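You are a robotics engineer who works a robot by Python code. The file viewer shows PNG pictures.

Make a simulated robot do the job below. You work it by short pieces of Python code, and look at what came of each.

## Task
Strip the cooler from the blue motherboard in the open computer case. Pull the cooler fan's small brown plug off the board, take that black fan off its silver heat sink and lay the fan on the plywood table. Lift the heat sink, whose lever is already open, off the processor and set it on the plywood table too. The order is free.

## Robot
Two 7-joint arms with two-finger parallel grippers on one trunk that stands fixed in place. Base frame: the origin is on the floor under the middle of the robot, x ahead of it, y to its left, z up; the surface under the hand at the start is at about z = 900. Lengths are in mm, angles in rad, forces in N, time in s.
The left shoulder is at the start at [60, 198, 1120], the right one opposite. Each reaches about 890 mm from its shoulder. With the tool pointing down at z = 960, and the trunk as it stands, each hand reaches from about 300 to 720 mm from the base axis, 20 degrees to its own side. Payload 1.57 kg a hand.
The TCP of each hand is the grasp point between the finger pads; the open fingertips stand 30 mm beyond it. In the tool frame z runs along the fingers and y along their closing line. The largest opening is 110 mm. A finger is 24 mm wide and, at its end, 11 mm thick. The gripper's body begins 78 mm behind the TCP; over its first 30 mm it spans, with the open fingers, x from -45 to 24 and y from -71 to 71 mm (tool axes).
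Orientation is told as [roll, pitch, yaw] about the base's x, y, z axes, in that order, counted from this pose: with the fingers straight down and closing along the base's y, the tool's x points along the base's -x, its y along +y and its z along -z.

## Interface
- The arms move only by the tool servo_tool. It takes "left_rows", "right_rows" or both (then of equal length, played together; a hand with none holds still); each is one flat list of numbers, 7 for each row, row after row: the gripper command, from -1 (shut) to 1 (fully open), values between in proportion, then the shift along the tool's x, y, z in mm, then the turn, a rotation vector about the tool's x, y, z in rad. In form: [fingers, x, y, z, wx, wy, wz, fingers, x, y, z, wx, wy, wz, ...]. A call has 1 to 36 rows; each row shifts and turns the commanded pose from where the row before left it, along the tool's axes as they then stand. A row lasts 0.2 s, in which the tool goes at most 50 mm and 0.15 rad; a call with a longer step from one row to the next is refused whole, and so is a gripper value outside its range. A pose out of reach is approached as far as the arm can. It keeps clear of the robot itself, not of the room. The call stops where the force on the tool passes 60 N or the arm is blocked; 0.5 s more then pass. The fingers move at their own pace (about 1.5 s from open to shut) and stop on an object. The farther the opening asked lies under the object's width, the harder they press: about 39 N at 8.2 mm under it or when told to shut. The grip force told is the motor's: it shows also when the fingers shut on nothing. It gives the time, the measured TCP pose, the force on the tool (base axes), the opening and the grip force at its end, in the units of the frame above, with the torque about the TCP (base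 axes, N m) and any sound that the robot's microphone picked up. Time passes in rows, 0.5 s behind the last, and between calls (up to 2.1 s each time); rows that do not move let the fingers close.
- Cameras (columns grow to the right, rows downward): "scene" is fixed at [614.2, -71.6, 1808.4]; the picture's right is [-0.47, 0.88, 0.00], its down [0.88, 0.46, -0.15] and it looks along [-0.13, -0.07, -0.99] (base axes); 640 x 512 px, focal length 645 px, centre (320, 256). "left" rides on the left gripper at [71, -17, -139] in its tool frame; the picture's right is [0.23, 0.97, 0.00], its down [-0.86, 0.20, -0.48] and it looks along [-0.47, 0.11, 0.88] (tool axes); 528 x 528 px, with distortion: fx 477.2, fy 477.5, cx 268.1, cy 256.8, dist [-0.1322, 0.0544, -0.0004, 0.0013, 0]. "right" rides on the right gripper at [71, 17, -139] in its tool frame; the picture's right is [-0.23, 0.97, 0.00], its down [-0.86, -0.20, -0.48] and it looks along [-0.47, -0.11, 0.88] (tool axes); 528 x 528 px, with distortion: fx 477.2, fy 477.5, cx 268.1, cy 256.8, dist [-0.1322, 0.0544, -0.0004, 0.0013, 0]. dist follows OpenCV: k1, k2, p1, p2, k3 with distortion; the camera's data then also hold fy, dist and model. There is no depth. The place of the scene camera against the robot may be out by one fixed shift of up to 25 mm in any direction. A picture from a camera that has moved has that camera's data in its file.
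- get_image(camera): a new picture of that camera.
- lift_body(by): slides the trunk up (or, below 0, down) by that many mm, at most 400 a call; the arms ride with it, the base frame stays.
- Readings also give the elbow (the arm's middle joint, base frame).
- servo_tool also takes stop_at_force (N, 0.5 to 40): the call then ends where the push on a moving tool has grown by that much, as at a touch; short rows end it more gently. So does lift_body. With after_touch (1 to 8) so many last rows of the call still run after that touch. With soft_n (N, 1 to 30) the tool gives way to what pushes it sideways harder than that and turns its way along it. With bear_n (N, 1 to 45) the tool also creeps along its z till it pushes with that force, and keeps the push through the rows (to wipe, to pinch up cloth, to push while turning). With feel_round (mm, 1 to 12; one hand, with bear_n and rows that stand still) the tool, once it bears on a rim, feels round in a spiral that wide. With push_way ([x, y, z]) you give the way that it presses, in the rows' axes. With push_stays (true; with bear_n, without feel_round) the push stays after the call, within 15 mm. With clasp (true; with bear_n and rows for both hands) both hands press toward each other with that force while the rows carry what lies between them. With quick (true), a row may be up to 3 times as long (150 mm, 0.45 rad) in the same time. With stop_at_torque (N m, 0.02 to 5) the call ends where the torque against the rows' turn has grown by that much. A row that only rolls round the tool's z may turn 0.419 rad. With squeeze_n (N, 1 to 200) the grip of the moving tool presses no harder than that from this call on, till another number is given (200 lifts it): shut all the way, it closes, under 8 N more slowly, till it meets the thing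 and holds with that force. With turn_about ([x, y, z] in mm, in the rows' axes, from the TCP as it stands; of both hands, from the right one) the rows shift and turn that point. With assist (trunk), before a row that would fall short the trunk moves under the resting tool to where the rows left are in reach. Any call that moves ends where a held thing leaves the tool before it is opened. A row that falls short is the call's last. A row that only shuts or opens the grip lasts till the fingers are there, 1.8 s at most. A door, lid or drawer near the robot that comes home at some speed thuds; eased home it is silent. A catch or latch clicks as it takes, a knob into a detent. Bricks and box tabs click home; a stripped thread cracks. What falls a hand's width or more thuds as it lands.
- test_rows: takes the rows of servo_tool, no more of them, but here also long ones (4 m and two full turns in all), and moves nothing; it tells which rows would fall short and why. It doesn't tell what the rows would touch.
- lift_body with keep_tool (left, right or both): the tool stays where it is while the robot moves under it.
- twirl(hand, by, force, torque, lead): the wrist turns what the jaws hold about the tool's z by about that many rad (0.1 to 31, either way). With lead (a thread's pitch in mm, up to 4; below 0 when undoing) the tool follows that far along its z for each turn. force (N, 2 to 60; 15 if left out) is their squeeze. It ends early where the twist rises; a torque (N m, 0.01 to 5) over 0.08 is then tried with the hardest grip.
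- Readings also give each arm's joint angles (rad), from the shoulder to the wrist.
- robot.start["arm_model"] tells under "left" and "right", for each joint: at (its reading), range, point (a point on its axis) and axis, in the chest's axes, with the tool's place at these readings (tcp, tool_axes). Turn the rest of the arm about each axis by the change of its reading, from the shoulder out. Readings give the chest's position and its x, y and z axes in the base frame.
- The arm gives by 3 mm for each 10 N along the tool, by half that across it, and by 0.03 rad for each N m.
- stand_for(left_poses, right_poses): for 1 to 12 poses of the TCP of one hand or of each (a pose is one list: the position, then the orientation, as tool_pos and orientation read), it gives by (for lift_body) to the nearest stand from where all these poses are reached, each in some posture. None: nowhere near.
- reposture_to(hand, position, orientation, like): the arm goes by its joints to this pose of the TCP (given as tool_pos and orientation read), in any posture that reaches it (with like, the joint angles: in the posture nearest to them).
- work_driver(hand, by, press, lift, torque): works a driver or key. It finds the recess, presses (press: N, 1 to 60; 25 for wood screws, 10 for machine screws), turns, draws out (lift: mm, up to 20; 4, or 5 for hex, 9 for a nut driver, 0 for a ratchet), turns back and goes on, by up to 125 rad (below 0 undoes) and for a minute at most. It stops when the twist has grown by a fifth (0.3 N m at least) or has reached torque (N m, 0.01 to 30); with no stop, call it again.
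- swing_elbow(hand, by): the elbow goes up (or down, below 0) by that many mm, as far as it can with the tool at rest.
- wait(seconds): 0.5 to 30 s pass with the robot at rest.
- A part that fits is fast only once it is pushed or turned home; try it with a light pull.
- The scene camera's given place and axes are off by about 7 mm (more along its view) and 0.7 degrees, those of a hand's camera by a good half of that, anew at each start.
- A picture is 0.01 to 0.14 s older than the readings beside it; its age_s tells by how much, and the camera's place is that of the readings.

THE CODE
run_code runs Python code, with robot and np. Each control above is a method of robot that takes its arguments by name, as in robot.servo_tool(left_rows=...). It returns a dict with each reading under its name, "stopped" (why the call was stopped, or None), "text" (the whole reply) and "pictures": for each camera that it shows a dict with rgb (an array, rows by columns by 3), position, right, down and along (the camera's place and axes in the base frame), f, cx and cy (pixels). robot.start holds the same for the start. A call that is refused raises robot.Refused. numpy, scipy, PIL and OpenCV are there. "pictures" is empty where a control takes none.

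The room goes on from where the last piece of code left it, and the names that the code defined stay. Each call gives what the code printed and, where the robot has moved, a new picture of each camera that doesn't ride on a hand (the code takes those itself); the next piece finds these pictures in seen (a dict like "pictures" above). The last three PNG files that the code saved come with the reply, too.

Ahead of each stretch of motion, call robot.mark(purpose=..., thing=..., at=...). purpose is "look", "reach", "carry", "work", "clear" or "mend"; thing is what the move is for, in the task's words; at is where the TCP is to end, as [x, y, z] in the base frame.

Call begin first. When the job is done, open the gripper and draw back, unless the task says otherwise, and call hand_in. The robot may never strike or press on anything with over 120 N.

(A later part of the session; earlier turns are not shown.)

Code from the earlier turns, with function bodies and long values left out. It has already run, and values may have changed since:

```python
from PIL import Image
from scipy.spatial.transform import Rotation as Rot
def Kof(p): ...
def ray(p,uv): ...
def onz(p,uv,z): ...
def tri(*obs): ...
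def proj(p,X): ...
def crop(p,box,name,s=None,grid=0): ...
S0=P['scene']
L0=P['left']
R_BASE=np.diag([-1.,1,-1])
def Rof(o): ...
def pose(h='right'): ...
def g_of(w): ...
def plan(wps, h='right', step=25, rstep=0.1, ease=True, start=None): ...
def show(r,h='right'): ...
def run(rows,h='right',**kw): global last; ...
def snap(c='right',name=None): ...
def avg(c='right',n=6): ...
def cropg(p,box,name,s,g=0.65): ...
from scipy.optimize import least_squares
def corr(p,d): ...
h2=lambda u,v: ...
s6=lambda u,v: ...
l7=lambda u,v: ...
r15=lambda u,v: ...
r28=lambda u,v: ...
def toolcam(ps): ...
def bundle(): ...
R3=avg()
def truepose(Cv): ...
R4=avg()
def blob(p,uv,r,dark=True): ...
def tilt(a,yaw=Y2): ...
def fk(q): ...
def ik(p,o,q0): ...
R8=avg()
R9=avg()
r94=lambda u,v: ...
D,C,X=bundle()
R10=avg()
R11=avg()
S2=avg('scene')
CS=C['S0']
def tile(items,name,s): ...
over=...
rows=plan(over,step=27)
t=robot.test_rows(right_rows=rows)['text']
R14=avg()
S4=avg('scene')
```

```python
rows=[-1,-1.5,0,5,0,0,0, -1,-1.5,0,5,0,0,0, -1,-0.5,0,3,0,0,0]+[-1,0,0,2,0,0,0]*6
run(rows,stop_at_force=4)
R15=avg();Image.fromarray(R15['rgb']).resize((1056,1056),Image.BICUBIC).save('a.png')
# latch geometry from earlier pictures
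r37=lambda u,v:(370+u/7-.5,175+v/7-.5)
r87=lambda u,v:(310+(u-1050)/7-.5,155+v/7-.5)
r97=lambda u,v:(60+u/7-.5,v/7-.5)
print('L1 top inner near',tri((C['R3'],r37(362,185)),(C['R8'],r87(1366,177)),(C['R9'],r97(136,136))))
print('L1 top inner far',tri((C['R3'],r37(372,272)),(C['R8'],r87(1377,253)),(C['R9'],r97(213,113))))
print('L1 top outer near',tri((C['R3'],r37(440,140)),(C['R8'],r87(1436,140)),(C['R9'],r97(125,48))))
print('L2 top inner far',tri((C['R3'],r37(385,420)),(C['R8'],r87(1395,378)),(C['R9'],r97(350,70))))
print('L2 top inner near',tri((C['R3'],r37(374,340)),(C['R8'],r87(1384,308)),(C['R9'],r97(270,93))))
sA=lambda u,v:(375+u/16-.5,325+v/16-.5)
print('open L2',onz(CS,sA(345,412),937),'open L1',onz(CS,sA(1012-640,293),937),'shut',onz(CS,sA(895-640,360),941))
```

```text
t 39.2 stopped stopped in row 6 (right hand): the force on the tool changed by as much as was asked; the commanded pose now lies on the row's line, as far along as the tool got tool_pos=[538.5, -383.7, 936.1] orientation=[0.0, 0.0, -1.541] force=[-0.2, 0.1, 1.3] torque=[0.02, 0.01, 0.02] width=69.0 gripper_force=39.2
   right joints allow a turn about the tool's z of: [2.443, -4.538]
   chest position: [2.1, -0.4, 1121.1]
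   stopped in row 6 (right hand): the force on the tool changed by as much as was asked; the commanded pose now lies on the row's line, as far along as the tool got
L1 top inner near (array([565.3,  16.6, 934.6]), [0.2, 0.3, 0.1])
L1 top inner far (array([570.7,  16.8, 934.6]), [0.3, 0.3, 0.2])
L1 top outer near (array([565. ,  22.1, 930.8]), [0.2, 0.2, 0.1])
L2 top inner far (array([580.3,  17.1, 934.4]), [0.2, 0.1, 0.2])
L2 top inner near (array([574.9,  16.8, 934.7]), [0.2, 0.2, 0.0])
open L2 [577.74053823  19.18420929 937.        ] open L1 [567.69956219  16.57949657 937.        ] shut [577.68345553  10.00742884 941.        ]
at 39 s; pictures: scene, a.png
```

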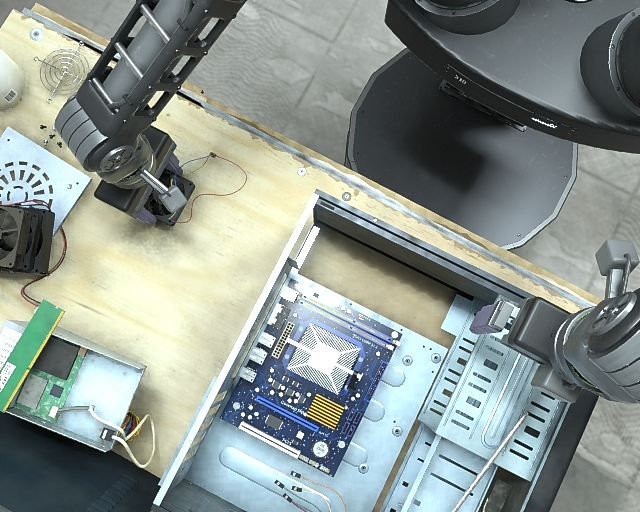

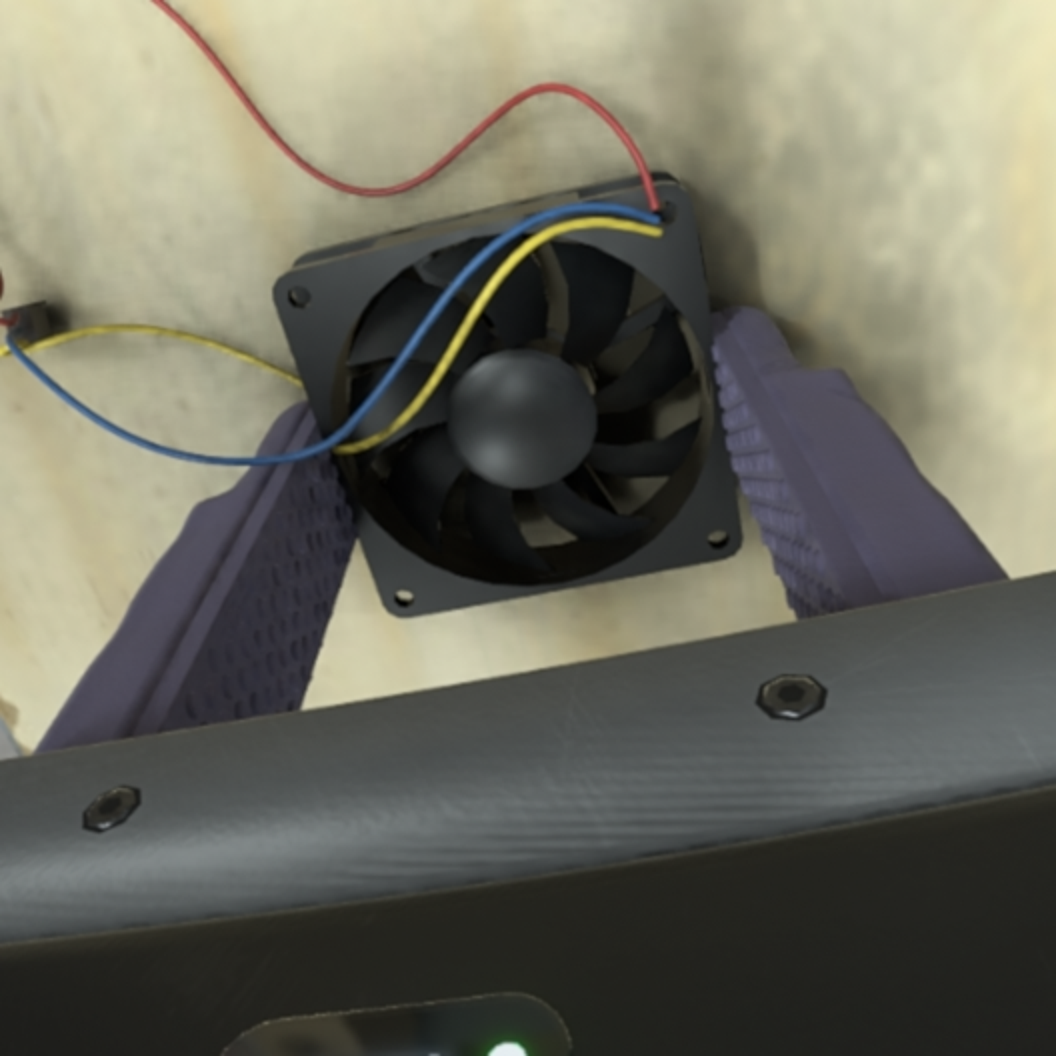

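```python
robot.mark(purpose='clear',thing="the black fan",at=[538,-384,1040])
run([g_of(90),0,0,0,0,0,0]+plan([((538,-386,975),tilt(0),90),((538,-380,1040),tilt(0),90)],step=22))
R16=avg();Image.fromarray(R16['rgb']).resize((1056,1056),Image.BICUBIC).save('a.png')
back=[((538,-320,1125),tilt(.1),0),((555,-120,1135),tilt(.13),0),((575,-50,1060),tilt(.0),0),((581,-12,1000),tilt(0),0)]
print(robot.test_rows(right_rows=plan(back+[((581,-11,965),tilt(0),0),((581,5,965),tilt(0),0),((581,0,1010),tilt(0),0),((600,-50,1030),tilt(0),86),((634,-64,1020),tilt(0),86)],step=32))['text'])
```

```text
t 41.7 stopped None tool_pos=[539.3, -379.0, 1039.4] orientation=[0.0, 0.0, -1.541] force=[-0.5, 0.0, 0.1] torque=[-0.01, -0.01, -0.03] width=90.0 gripper_force=0.1
   right joints allow a turn about the tool's z of: [2.269, -4.363]
   chest position: [2.0, -0.4, 1121.1]
every row is in reach
at 42 s; pictures: scene, a.png
```

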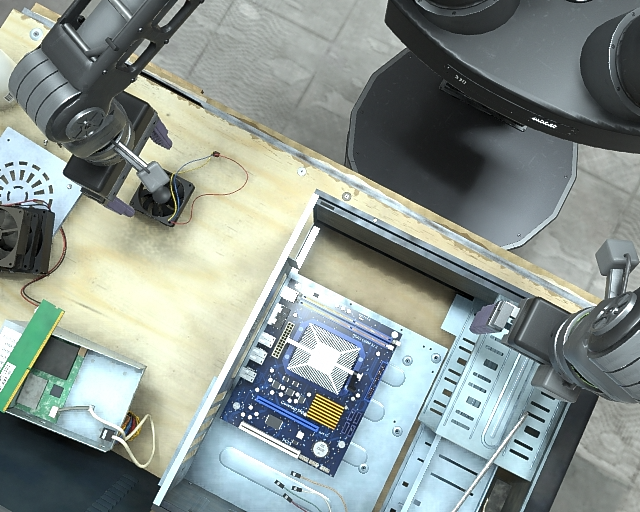

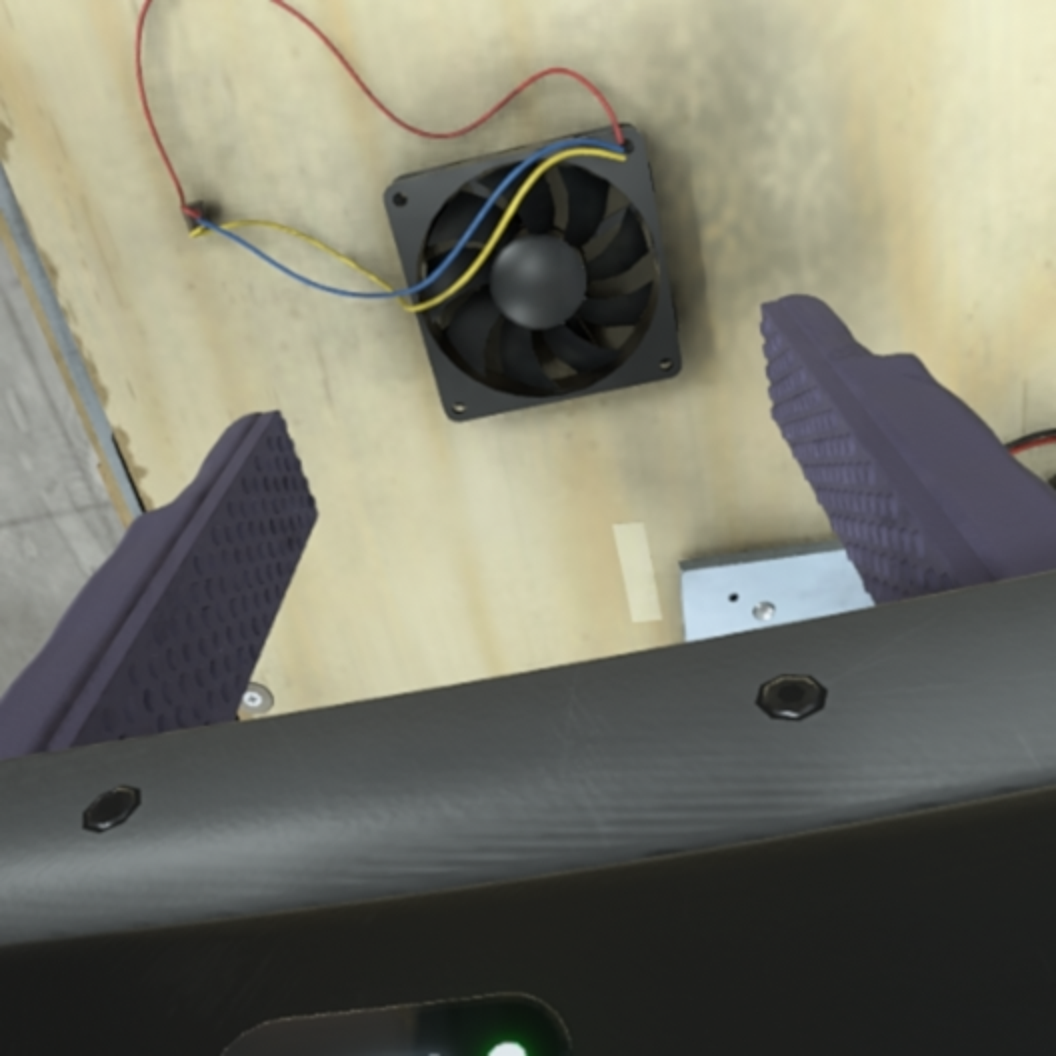

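```python
print('white lead',tri((CS,(527,413)),(C['L0'],h2(640,595))),onz(CS,(490,462),1060))
robot.mark(purpose='mend',thing="memory slot latch that snapped shut as the fan's wires passed",at=[581,-11,965])
run(plan(back[:-1]+[((581,-12,990),tilt(0),0)],step=32))
R17=avg();Image.fromarray(R17['rgb']).resize((1056,1056),Image.BICUBIC).save('a.png')
cropg(R17,(200,100,320,210),'b.png',9,0.8)
L4=avg('left');cropg(L4,(0,80,140,220),'c.png',7)
```

```text
white lead (array([ 576.1,  170.6, 1068.4]), [0.1, 0.1]) [ 645.42651403  159.93862823 1060.        ]
t 46.2 stopped None tool_pos=[580.2, -12.6, 990.1] orientation=[0.003, -0.003, -1.543] force=[-0.4, 0.2, 0.1] torque=[-0.01, -0.02, 0.0] width=0.3 gripper_force=23.6
   right joints allow a turn about the tool's z of: [1.571, -5.236]
   chest position: [2.5, 0.4, 1120.1]
b.png box (200, 100, 320, 210) scale 9
c.png box (0, 80, 140, 220) scale 7
at 46 s; pictures: scene, a.png, b.png, c.png
```

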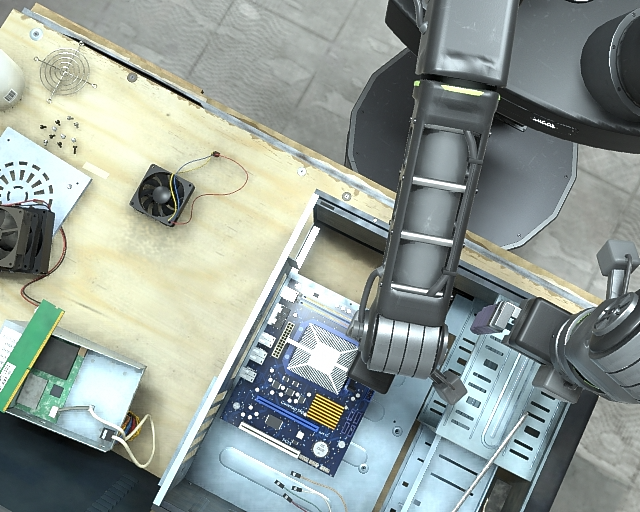

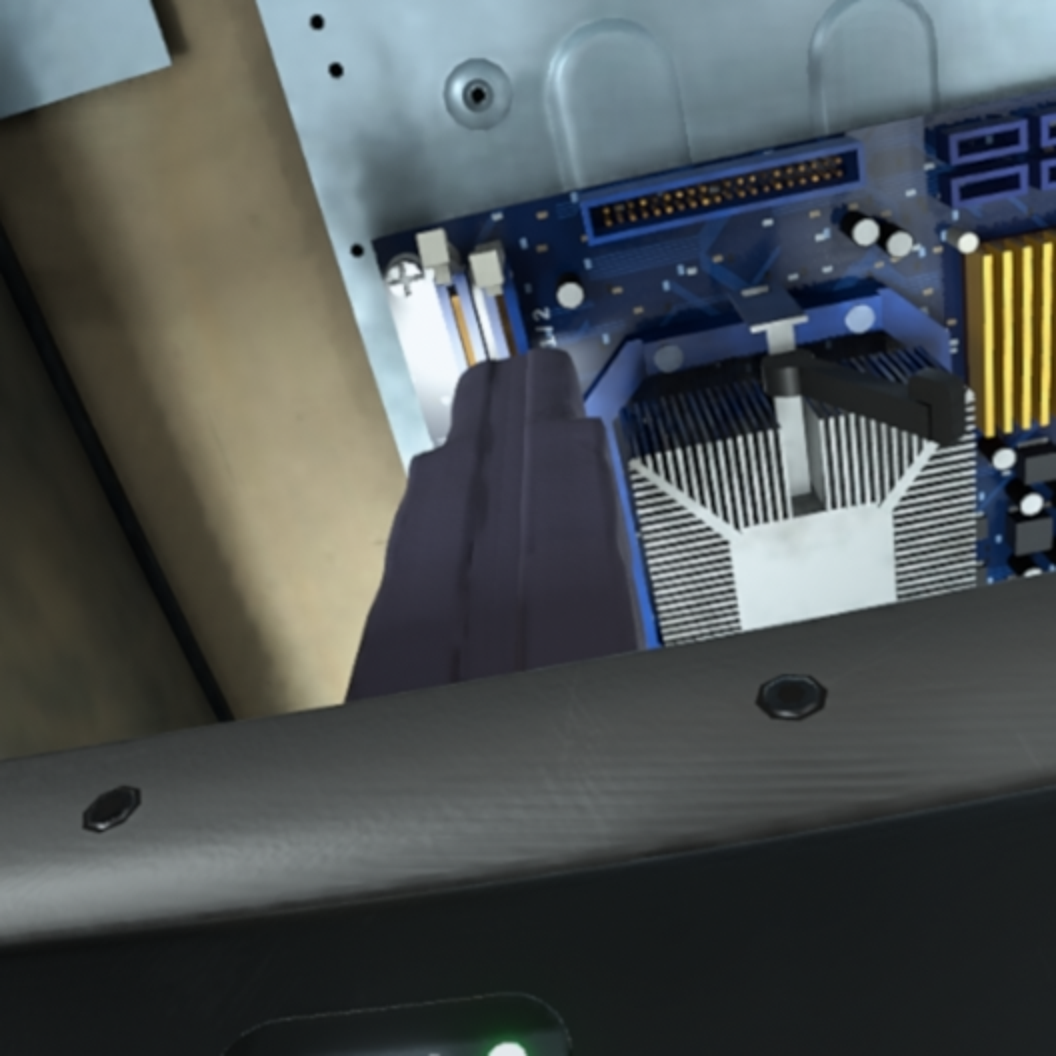

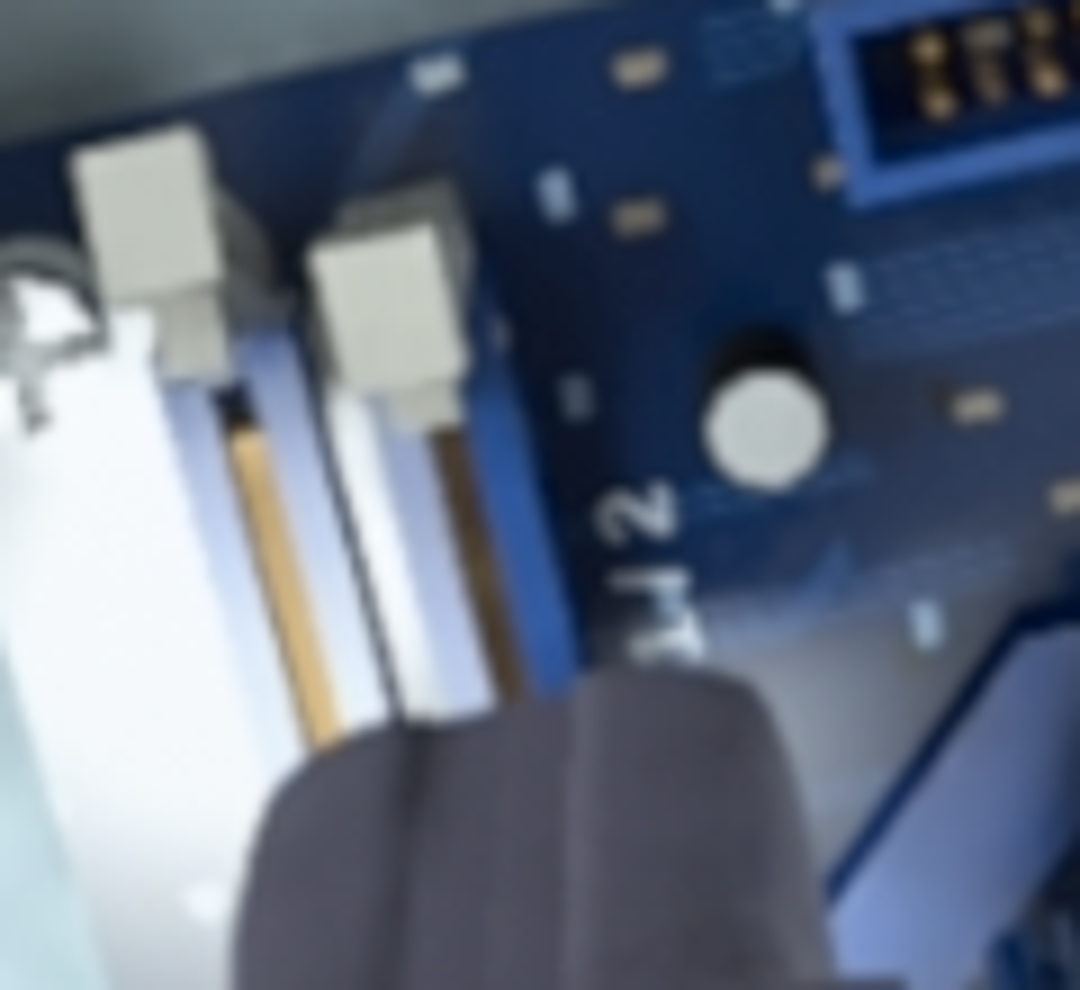

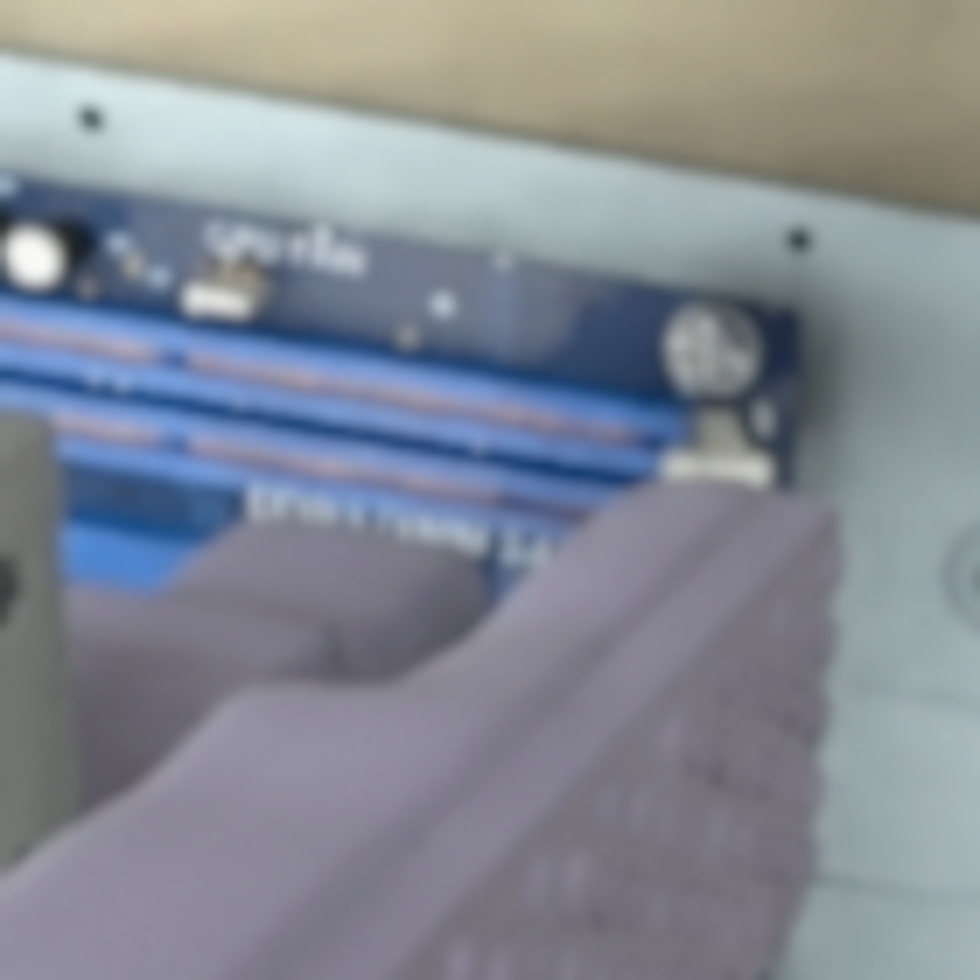

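```python
def pnp(p,pts):
    c0=corr(p,D['right'])
    def f(d):
        c=corr(c0,d);return np.r_[np.ravel([proj(c,X[k])[0]-uv for k,uv in pts.items()])/.4,d/[.7,.7,.7,.002,.002,.002]]
    s=least_squares(f,np.zeros(6),x_scale=[1,1,1,.003,.003,.003]);c=corr(c0,s.x);T,R=truepose(c)
    print('pnp',np.abs(s.fun).max().round(1),T.round(1),p['tcp'][0],Rot.from_matrix(R@R_BASE).as_euler('xyz').round(3));return c,T,R
C17,T,R=pnp(R17,{'hole2':h2(357,250.5),'h3':h2(336,70),'h4':h2(317.5,22),'so1':h2(478,95),'capB':h2(570.5,295),'capC':h2(865,232)})
q9=lambda u,v:(200+u/9-.5,100+v/9-.5)
print('L2',onz(C17,q9(337,393),937.5).round(1),onz(C17,q9(470,368),937.5).round(1),onz(C17,q9(435,226),937.5).round(1))
print('L1',onz(C17,q9(107,302),935.7).round(1),onz(C17,q9(223,278),935.7).round(1))
print('L2 centre',tri((C17,q9(388,308)),(CS,sA(255,360))))
print('nub open',tri((C['R3'],r37(275,263)),(C['R8'],r87(1297,245)),(C['R9'],r97(232,190))))
print('sink corners',onz(C17,h2(630,463),957.3).round(1),onz(C17,h2(975,391),957.3).round(1))
for uv in [(420,255),(724,408),(586,691),(280,530)]: print(onz(CS,s6(*uv),957.3).round(1))
```

```text
pnp 2.1 [581.  -12.  990.3] [580.2 -12.6 990.1] [ 0.005 -0.004 -1.544]
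L2 [574.5   7.7 937.5] [580.6   7.6 937.5] [580.4  14.2 937.5]
L1 [565.1  13.4 935.7] [570.5  13.4 935.7]
L2 centre (array([577.4,  10.5, 935.5]), [0.0, 0.0])
nub open (array([569.8,  11.8, 933. ]), [0.2, 0.2, 0.1])
sink corners [598.7 -27.4 957.3] [667.1 -25.3 957.3]
[ 600.6 -102.6  957.3]
[598.3 -26.8 957.3]
[667.4 -24.8 957.3]
[ 668.7 -101.   957.3]
at 46 s; pictures: none, as the robot has not moved
```

```python
robot.mark(purpose='mend',thing="memory slot latches, back to open as they were",at=[573,5,963])
a=plan([((573.5,-12,972),tilt(0),0),((573,-11.5,963.2),tilt(0),0)],step=8)
b=[-1,4,0,0,0,0,0]+[-1,2.5,0,0,0,0,0]*4+[-1,1.2,0,0,0,0,0]*2
t=robot.test_rows(right_rows=a+b)['text'];print(t)
if 'every row' in t:
    run(a+b,stop_at_force=10)
R18=avg();Image.fromarray(R18['rgb']).resize((1056,1056),Image.BICUBIC).save('a.png')
cropg(R18,(200,100,320,210),'b.png',9,0.8)
L4=avg('left');cropg(L4,(0,80,140,220),'c.png',7)
```

```text
every row is in reach
t 49.5 stopped None tool_pos=[573.1, 5.0, 966.2] orientation=[-0.004, 0.001, -1.543] force=[-1.1, -1.6, 2.9] torque=[0.0, 0.01, 0.03] width=0.3 gripper_force=22.7
   right joints allow a turn about the tool's z of: [1.571, -5.411]
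   chest position: [2.2, 0.6, 1119.6]
b.png box (200, 100, 320, 210) scale 9
c.png box (0, 80, 140, 220) scale 7
at 50 s; pictures: scene, a.png, b.png, c.png
```

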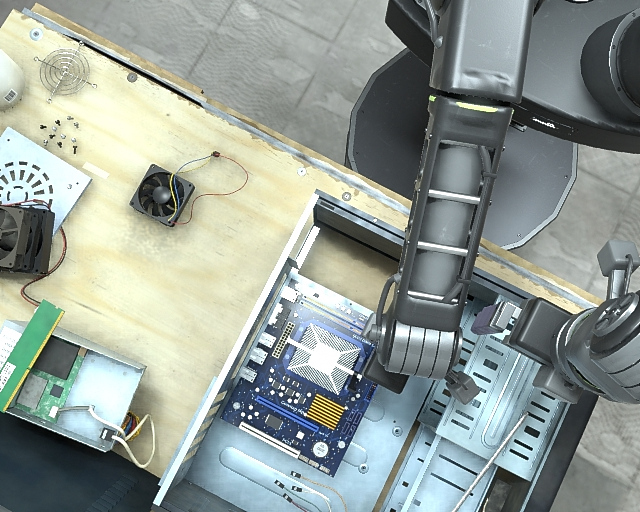

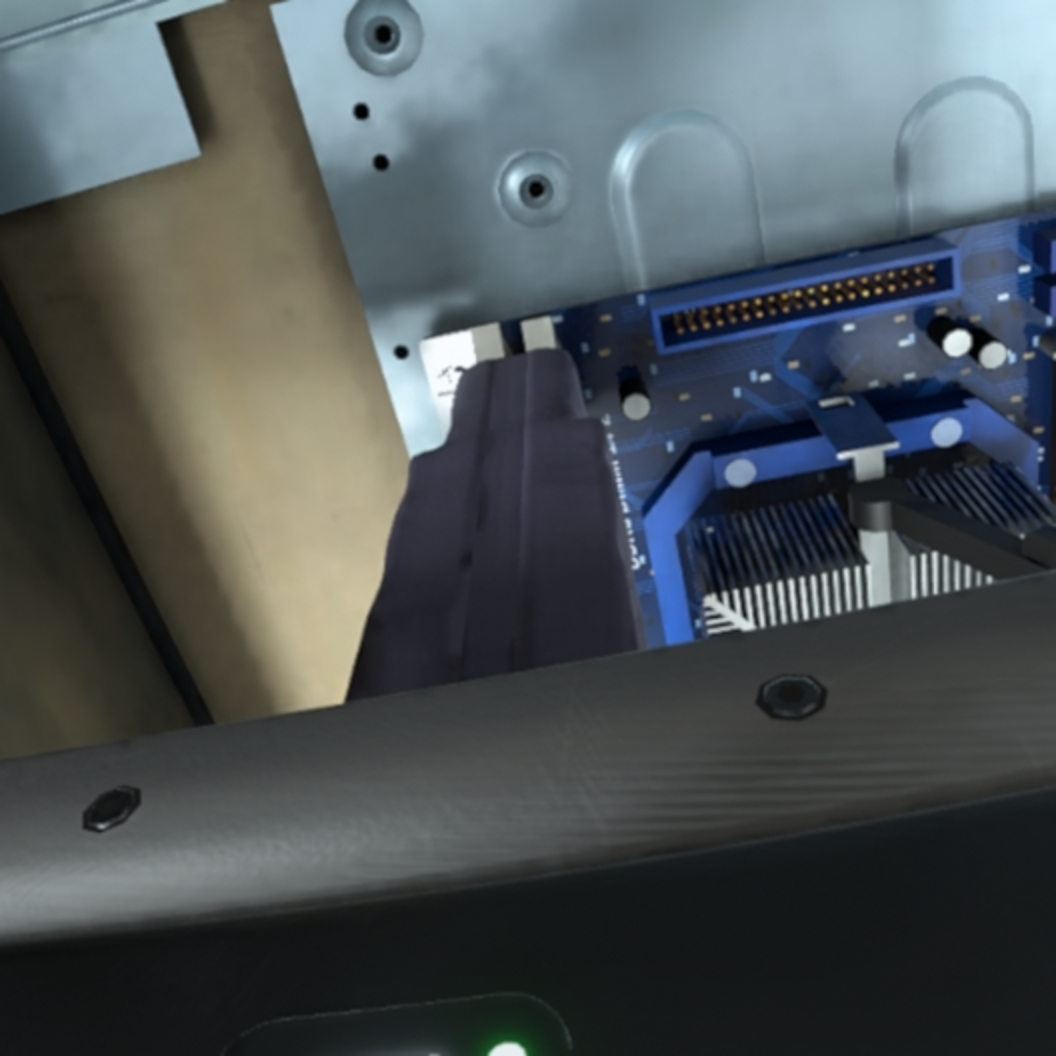

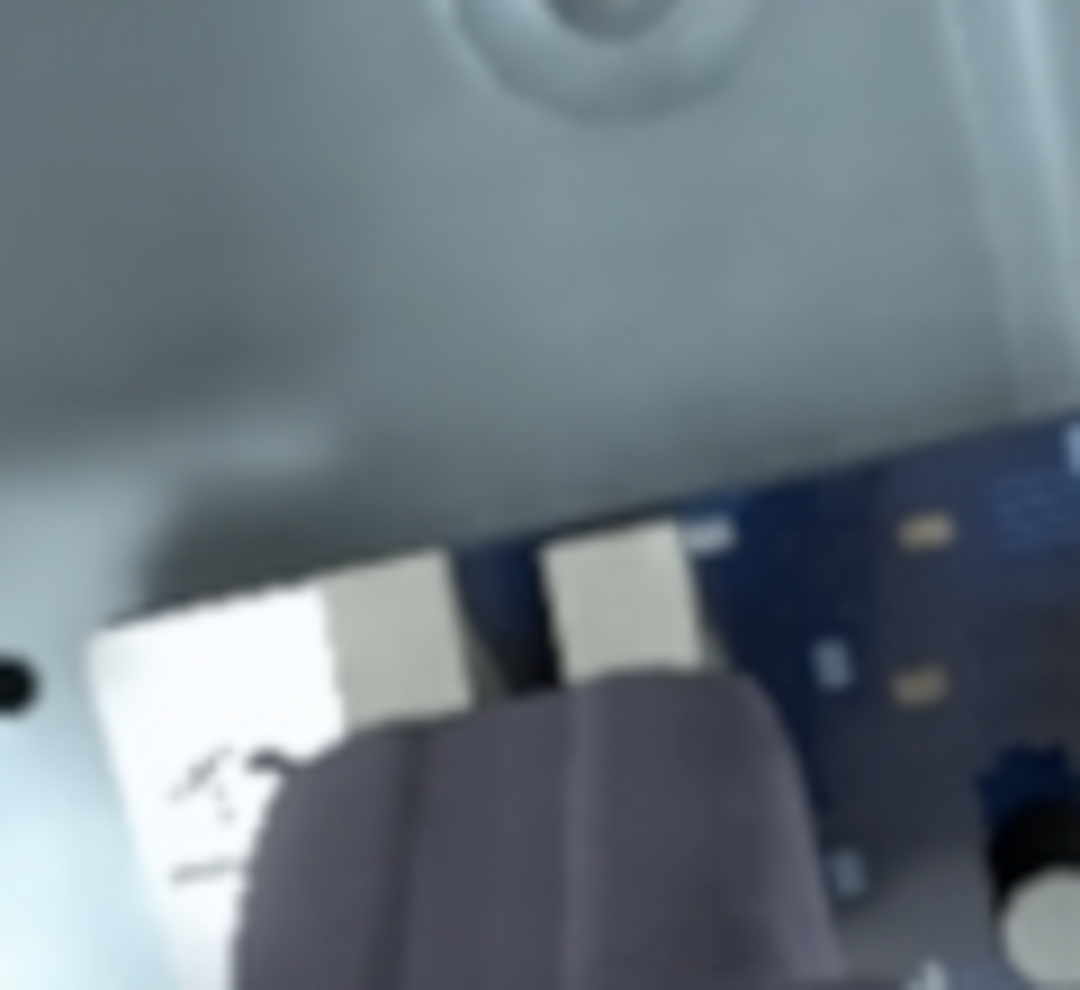

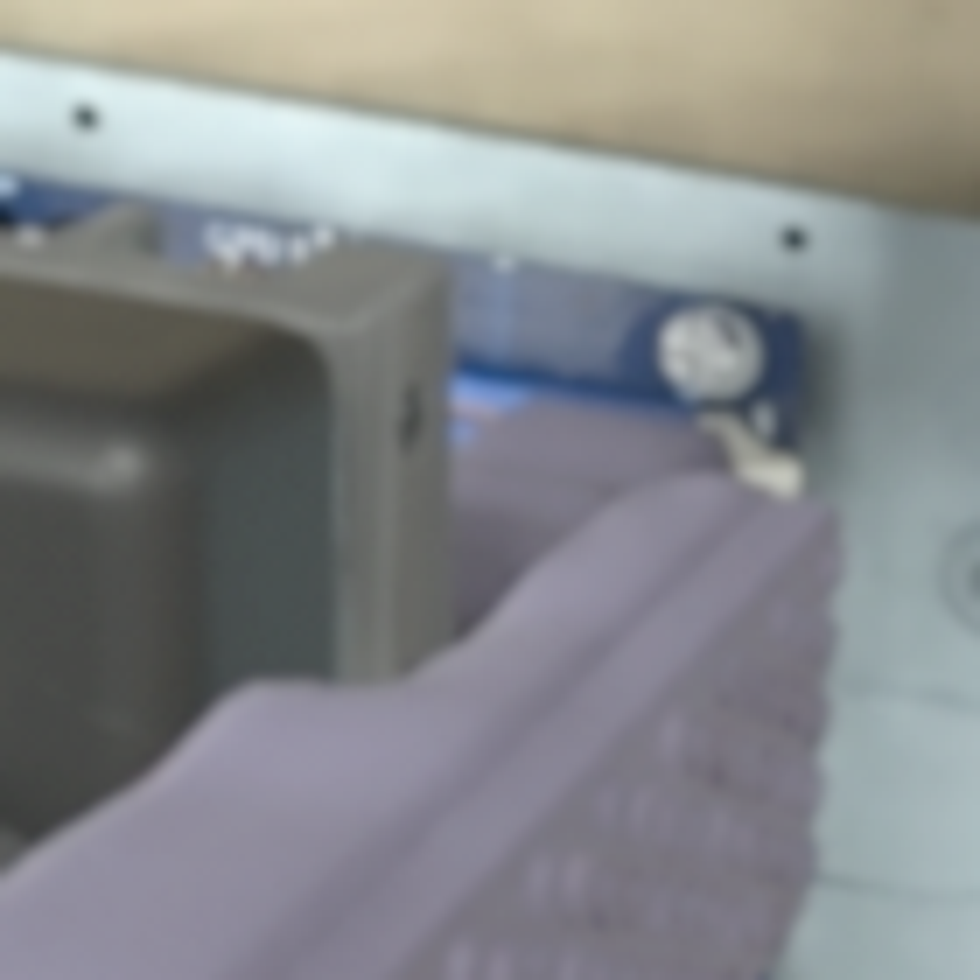

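```python
robot.mark(purpose='reach',thing="the silver heat sink",at=[634,-64,968])
rows=plan([((573,5,992),tilt(0),0),((596,-50,1028),tilt(0),86),((633.7,-64,1008),tilt(0),86)],step=16)
t=robot.test_rows(right_rows=rows)['text'];print(t)
if 'every row' in t: run(rows)
R19=avg();Image.fromarray(R19['rgb']).resize((1056,1056),Image.BICUBIC).save('a.png')
L5=avg('left');tile([(L0,(80,110,130,160)),(L5,(80,110,130,160))],'c.png',12)
S5=avg('scene');tile([(S0,(375,325,415,365)),(S5,(375,325,415,365))],'b.png',16)
```

```text
every row is in reach
t 52.5 stopped None tool_pos=[634.3, -63.6, 1004.9] orientation=[-0.002, -0.004, -1.541] force=[-0.4, -0.2, -0.1] torque=[0.0, 0.01, 0.03] width=85.6 gripper_force=0.1
   right joints allow a turn about the tool's z of: [1.396, -5.061]
   chest position: [2.7, 0.3, 1119.6]
at 52 s; pictures: scene, a.png, c.png, b.png
```

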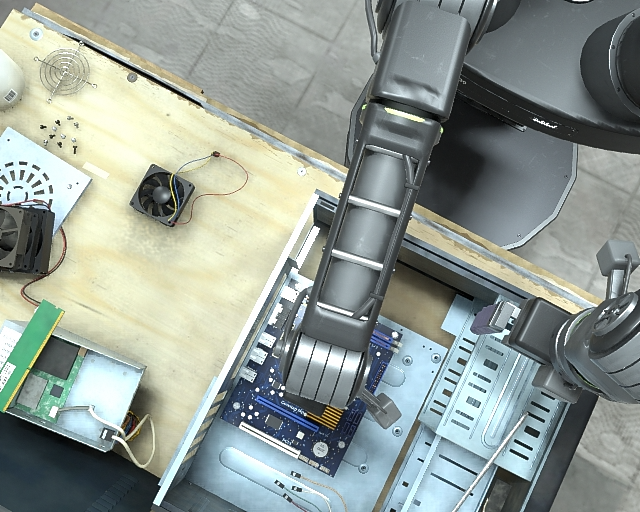

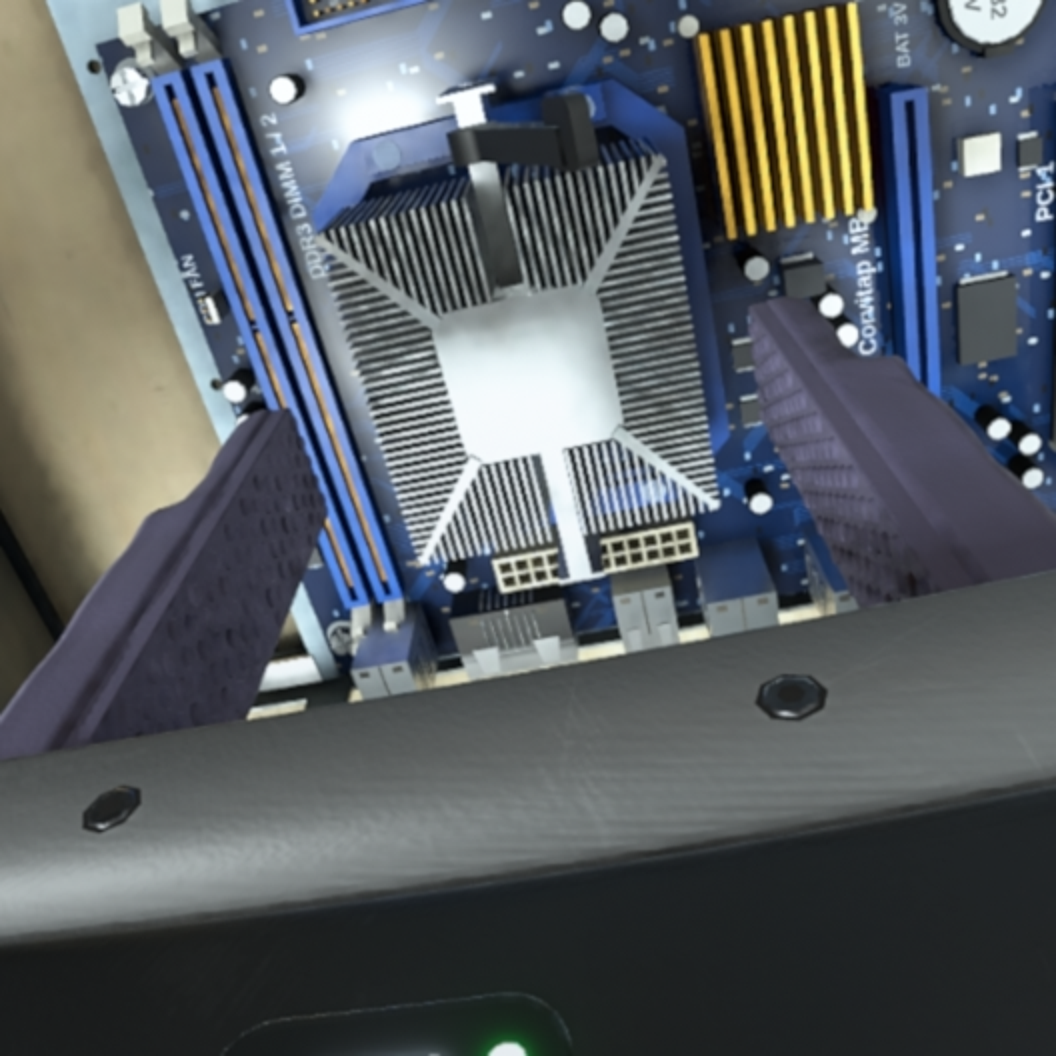

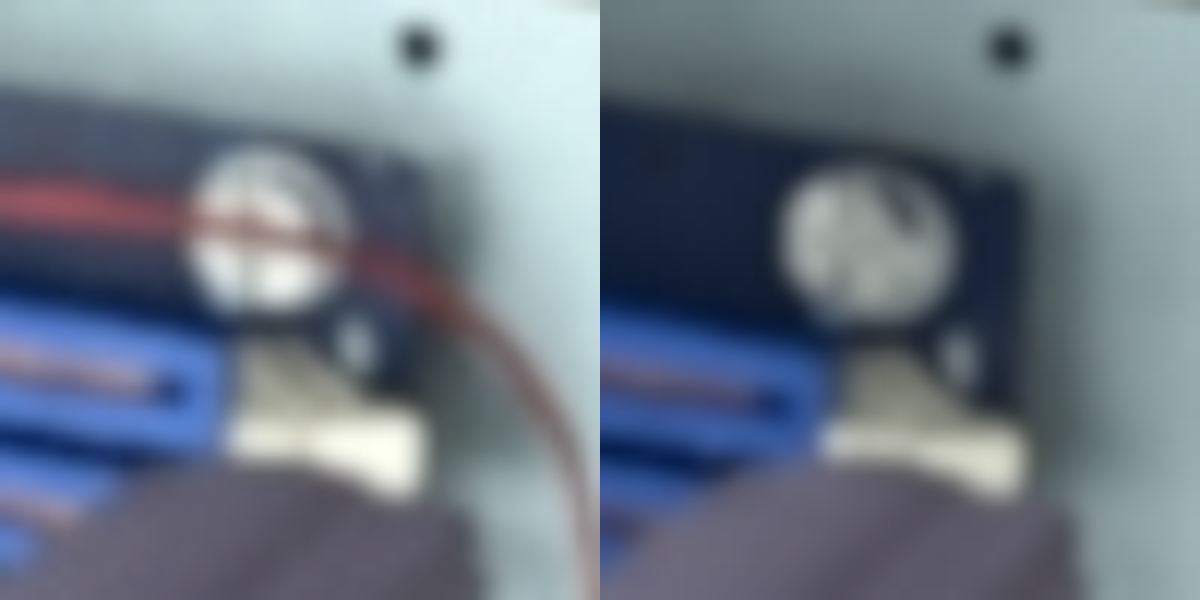

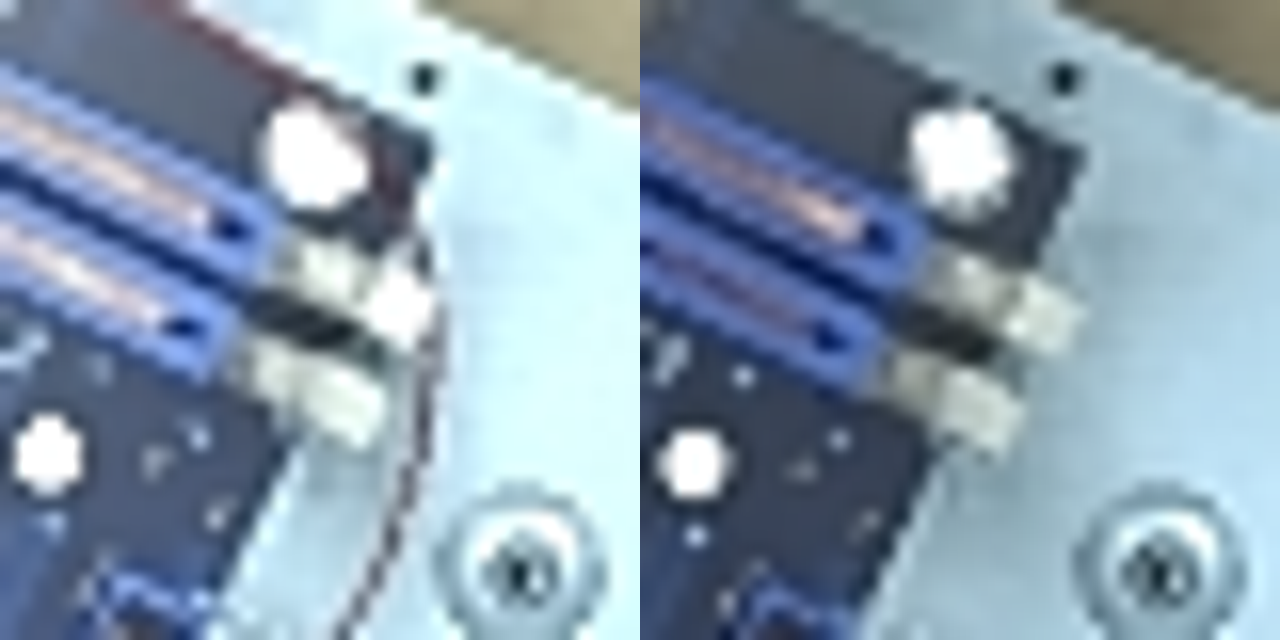

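```python
C19,T,R=pnp(R19,{'hole2':h2(94,66),'hole1':h2(216,384),'cap3':h2(234,392),'capB':h2(283,90),'capC':h2(576,15),'capA':h2(455,582),'capD':h2(760,503)})
cs=np.array([onz(C19,h2(*uv),957.3) for uv in[(315,236),(664,153),(719,507),(420,566)]]);print(cs.round(1))
c=R.T@(cs.mean(0)-T);print(c.round(1))
assert np.abs(c[:2]).max()<4
g=g_of(86);dz=c[2]-30+19
rows=[]
for a,b in[(.2,.5),(.35,.5),(.3,0),(.15,0)]: rows+=[g,float(c[0]*b),float(c[1]*b),float(dz*a),0,0,0]
r=run(rows,stop_at_force=8)
if not r['stopped']: run([-1,0,0,0,0,0,0]*2)
R20=avg();Image.fromarray(R20['rgb']).resize((1056,1056),Image.BICUBIC).save('a.png')
```

```text
pnp 2.1 [ 633.4  -63.9 1004.4] [ 634.3  -63.6 1004.9] [-0.003 -0.004 -1.541]
[[ 599.2  -26.7  957.3]
 [ 666.9  -24.7  957.3]
 [ 668.5 -100.6  957.3]
 [ 600.5 -102.6  957.3]]
[ 0.4  0.5 47.1]
t 54.2 stopped None tool_pos=[633.6, -62.2, 969.5] orientation=[-0.002, -0.004, -1.541] force=[-0.4, 0.0, -0.2] torque=[-0.01, -0.01, 0.01] width=85.6 gripper_force=0.0
   right joints allow a turn about the tool's z of: [1.396, -5.061]
   chest position: [2.8, 0.3, 1119.6]
t 55.5 stopped None tool_pos=[634.2, -62.1, 968.6] orientation=[-0.002, -0.002, -1.541] force=[-0.7, 0.1, 0.8] torque=[-0.05, -0.03, -0.07] width=67.5 gripper_force=38.4
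   right joints allow a turn about the tool's z of: [1.396, -5.061]
   chest position: [2.5, 0.3, 1119.6]
at 56 s; pictures: scene, a.png
```

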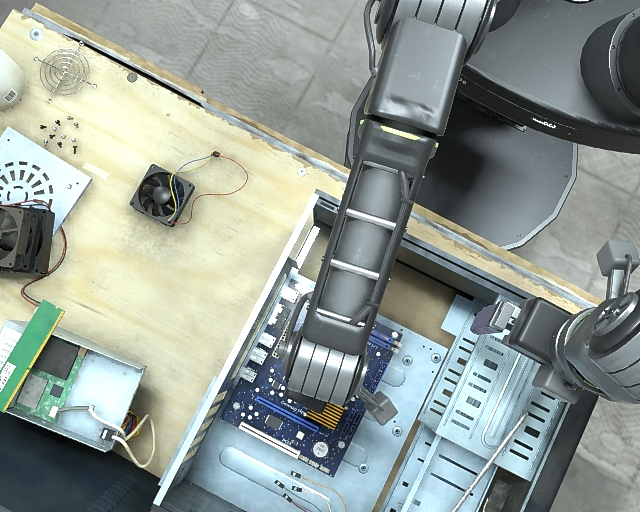

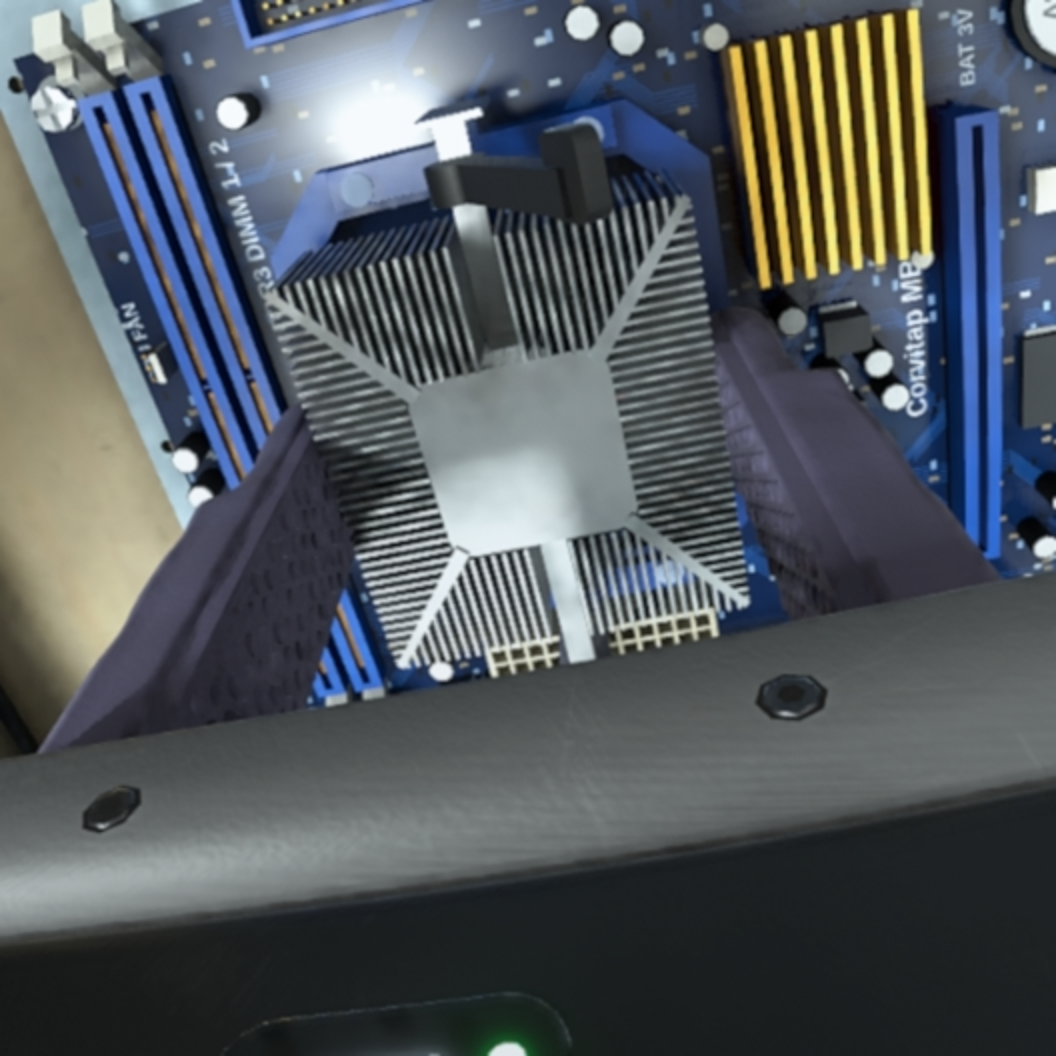

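```python
robot.mark(purpose='work',thing="the silver heat sink",at=[634,-62,1012])
rows=[]
for dz in[2,2,2,3,4,5,5,5,5,5,5]: rows+=[-1,0,0,-dz,0,0,0]
run(rows,stop_at_force=22)
R21=avg();Image.fromarray(R21['rgb']).resize((1056,1056),Image.BICUBIC).save('a.png')
L4=avg('left');cropg(L4,(0,80,140,220),'c.png',7)
```

```text
t 58.7 stopped None tool_pos=[633.7, -63.9, 1012.2] orientation=[-0.004, -0.002, -1.541] force=[-0.5, -0.2, -2.1] torque=[0.02, -0.02, -0.03] width=67.5 gripper_force=38.6
   right joints allow a turn about the tool's z of: [1.396, -5.061]
   chest position: [1.8, -1.2, 1119.6]
   heard: pop
c.png box (0, 80, 140, 220) scale 7
at 59 s; pictures: scene, a.png, c.png
```

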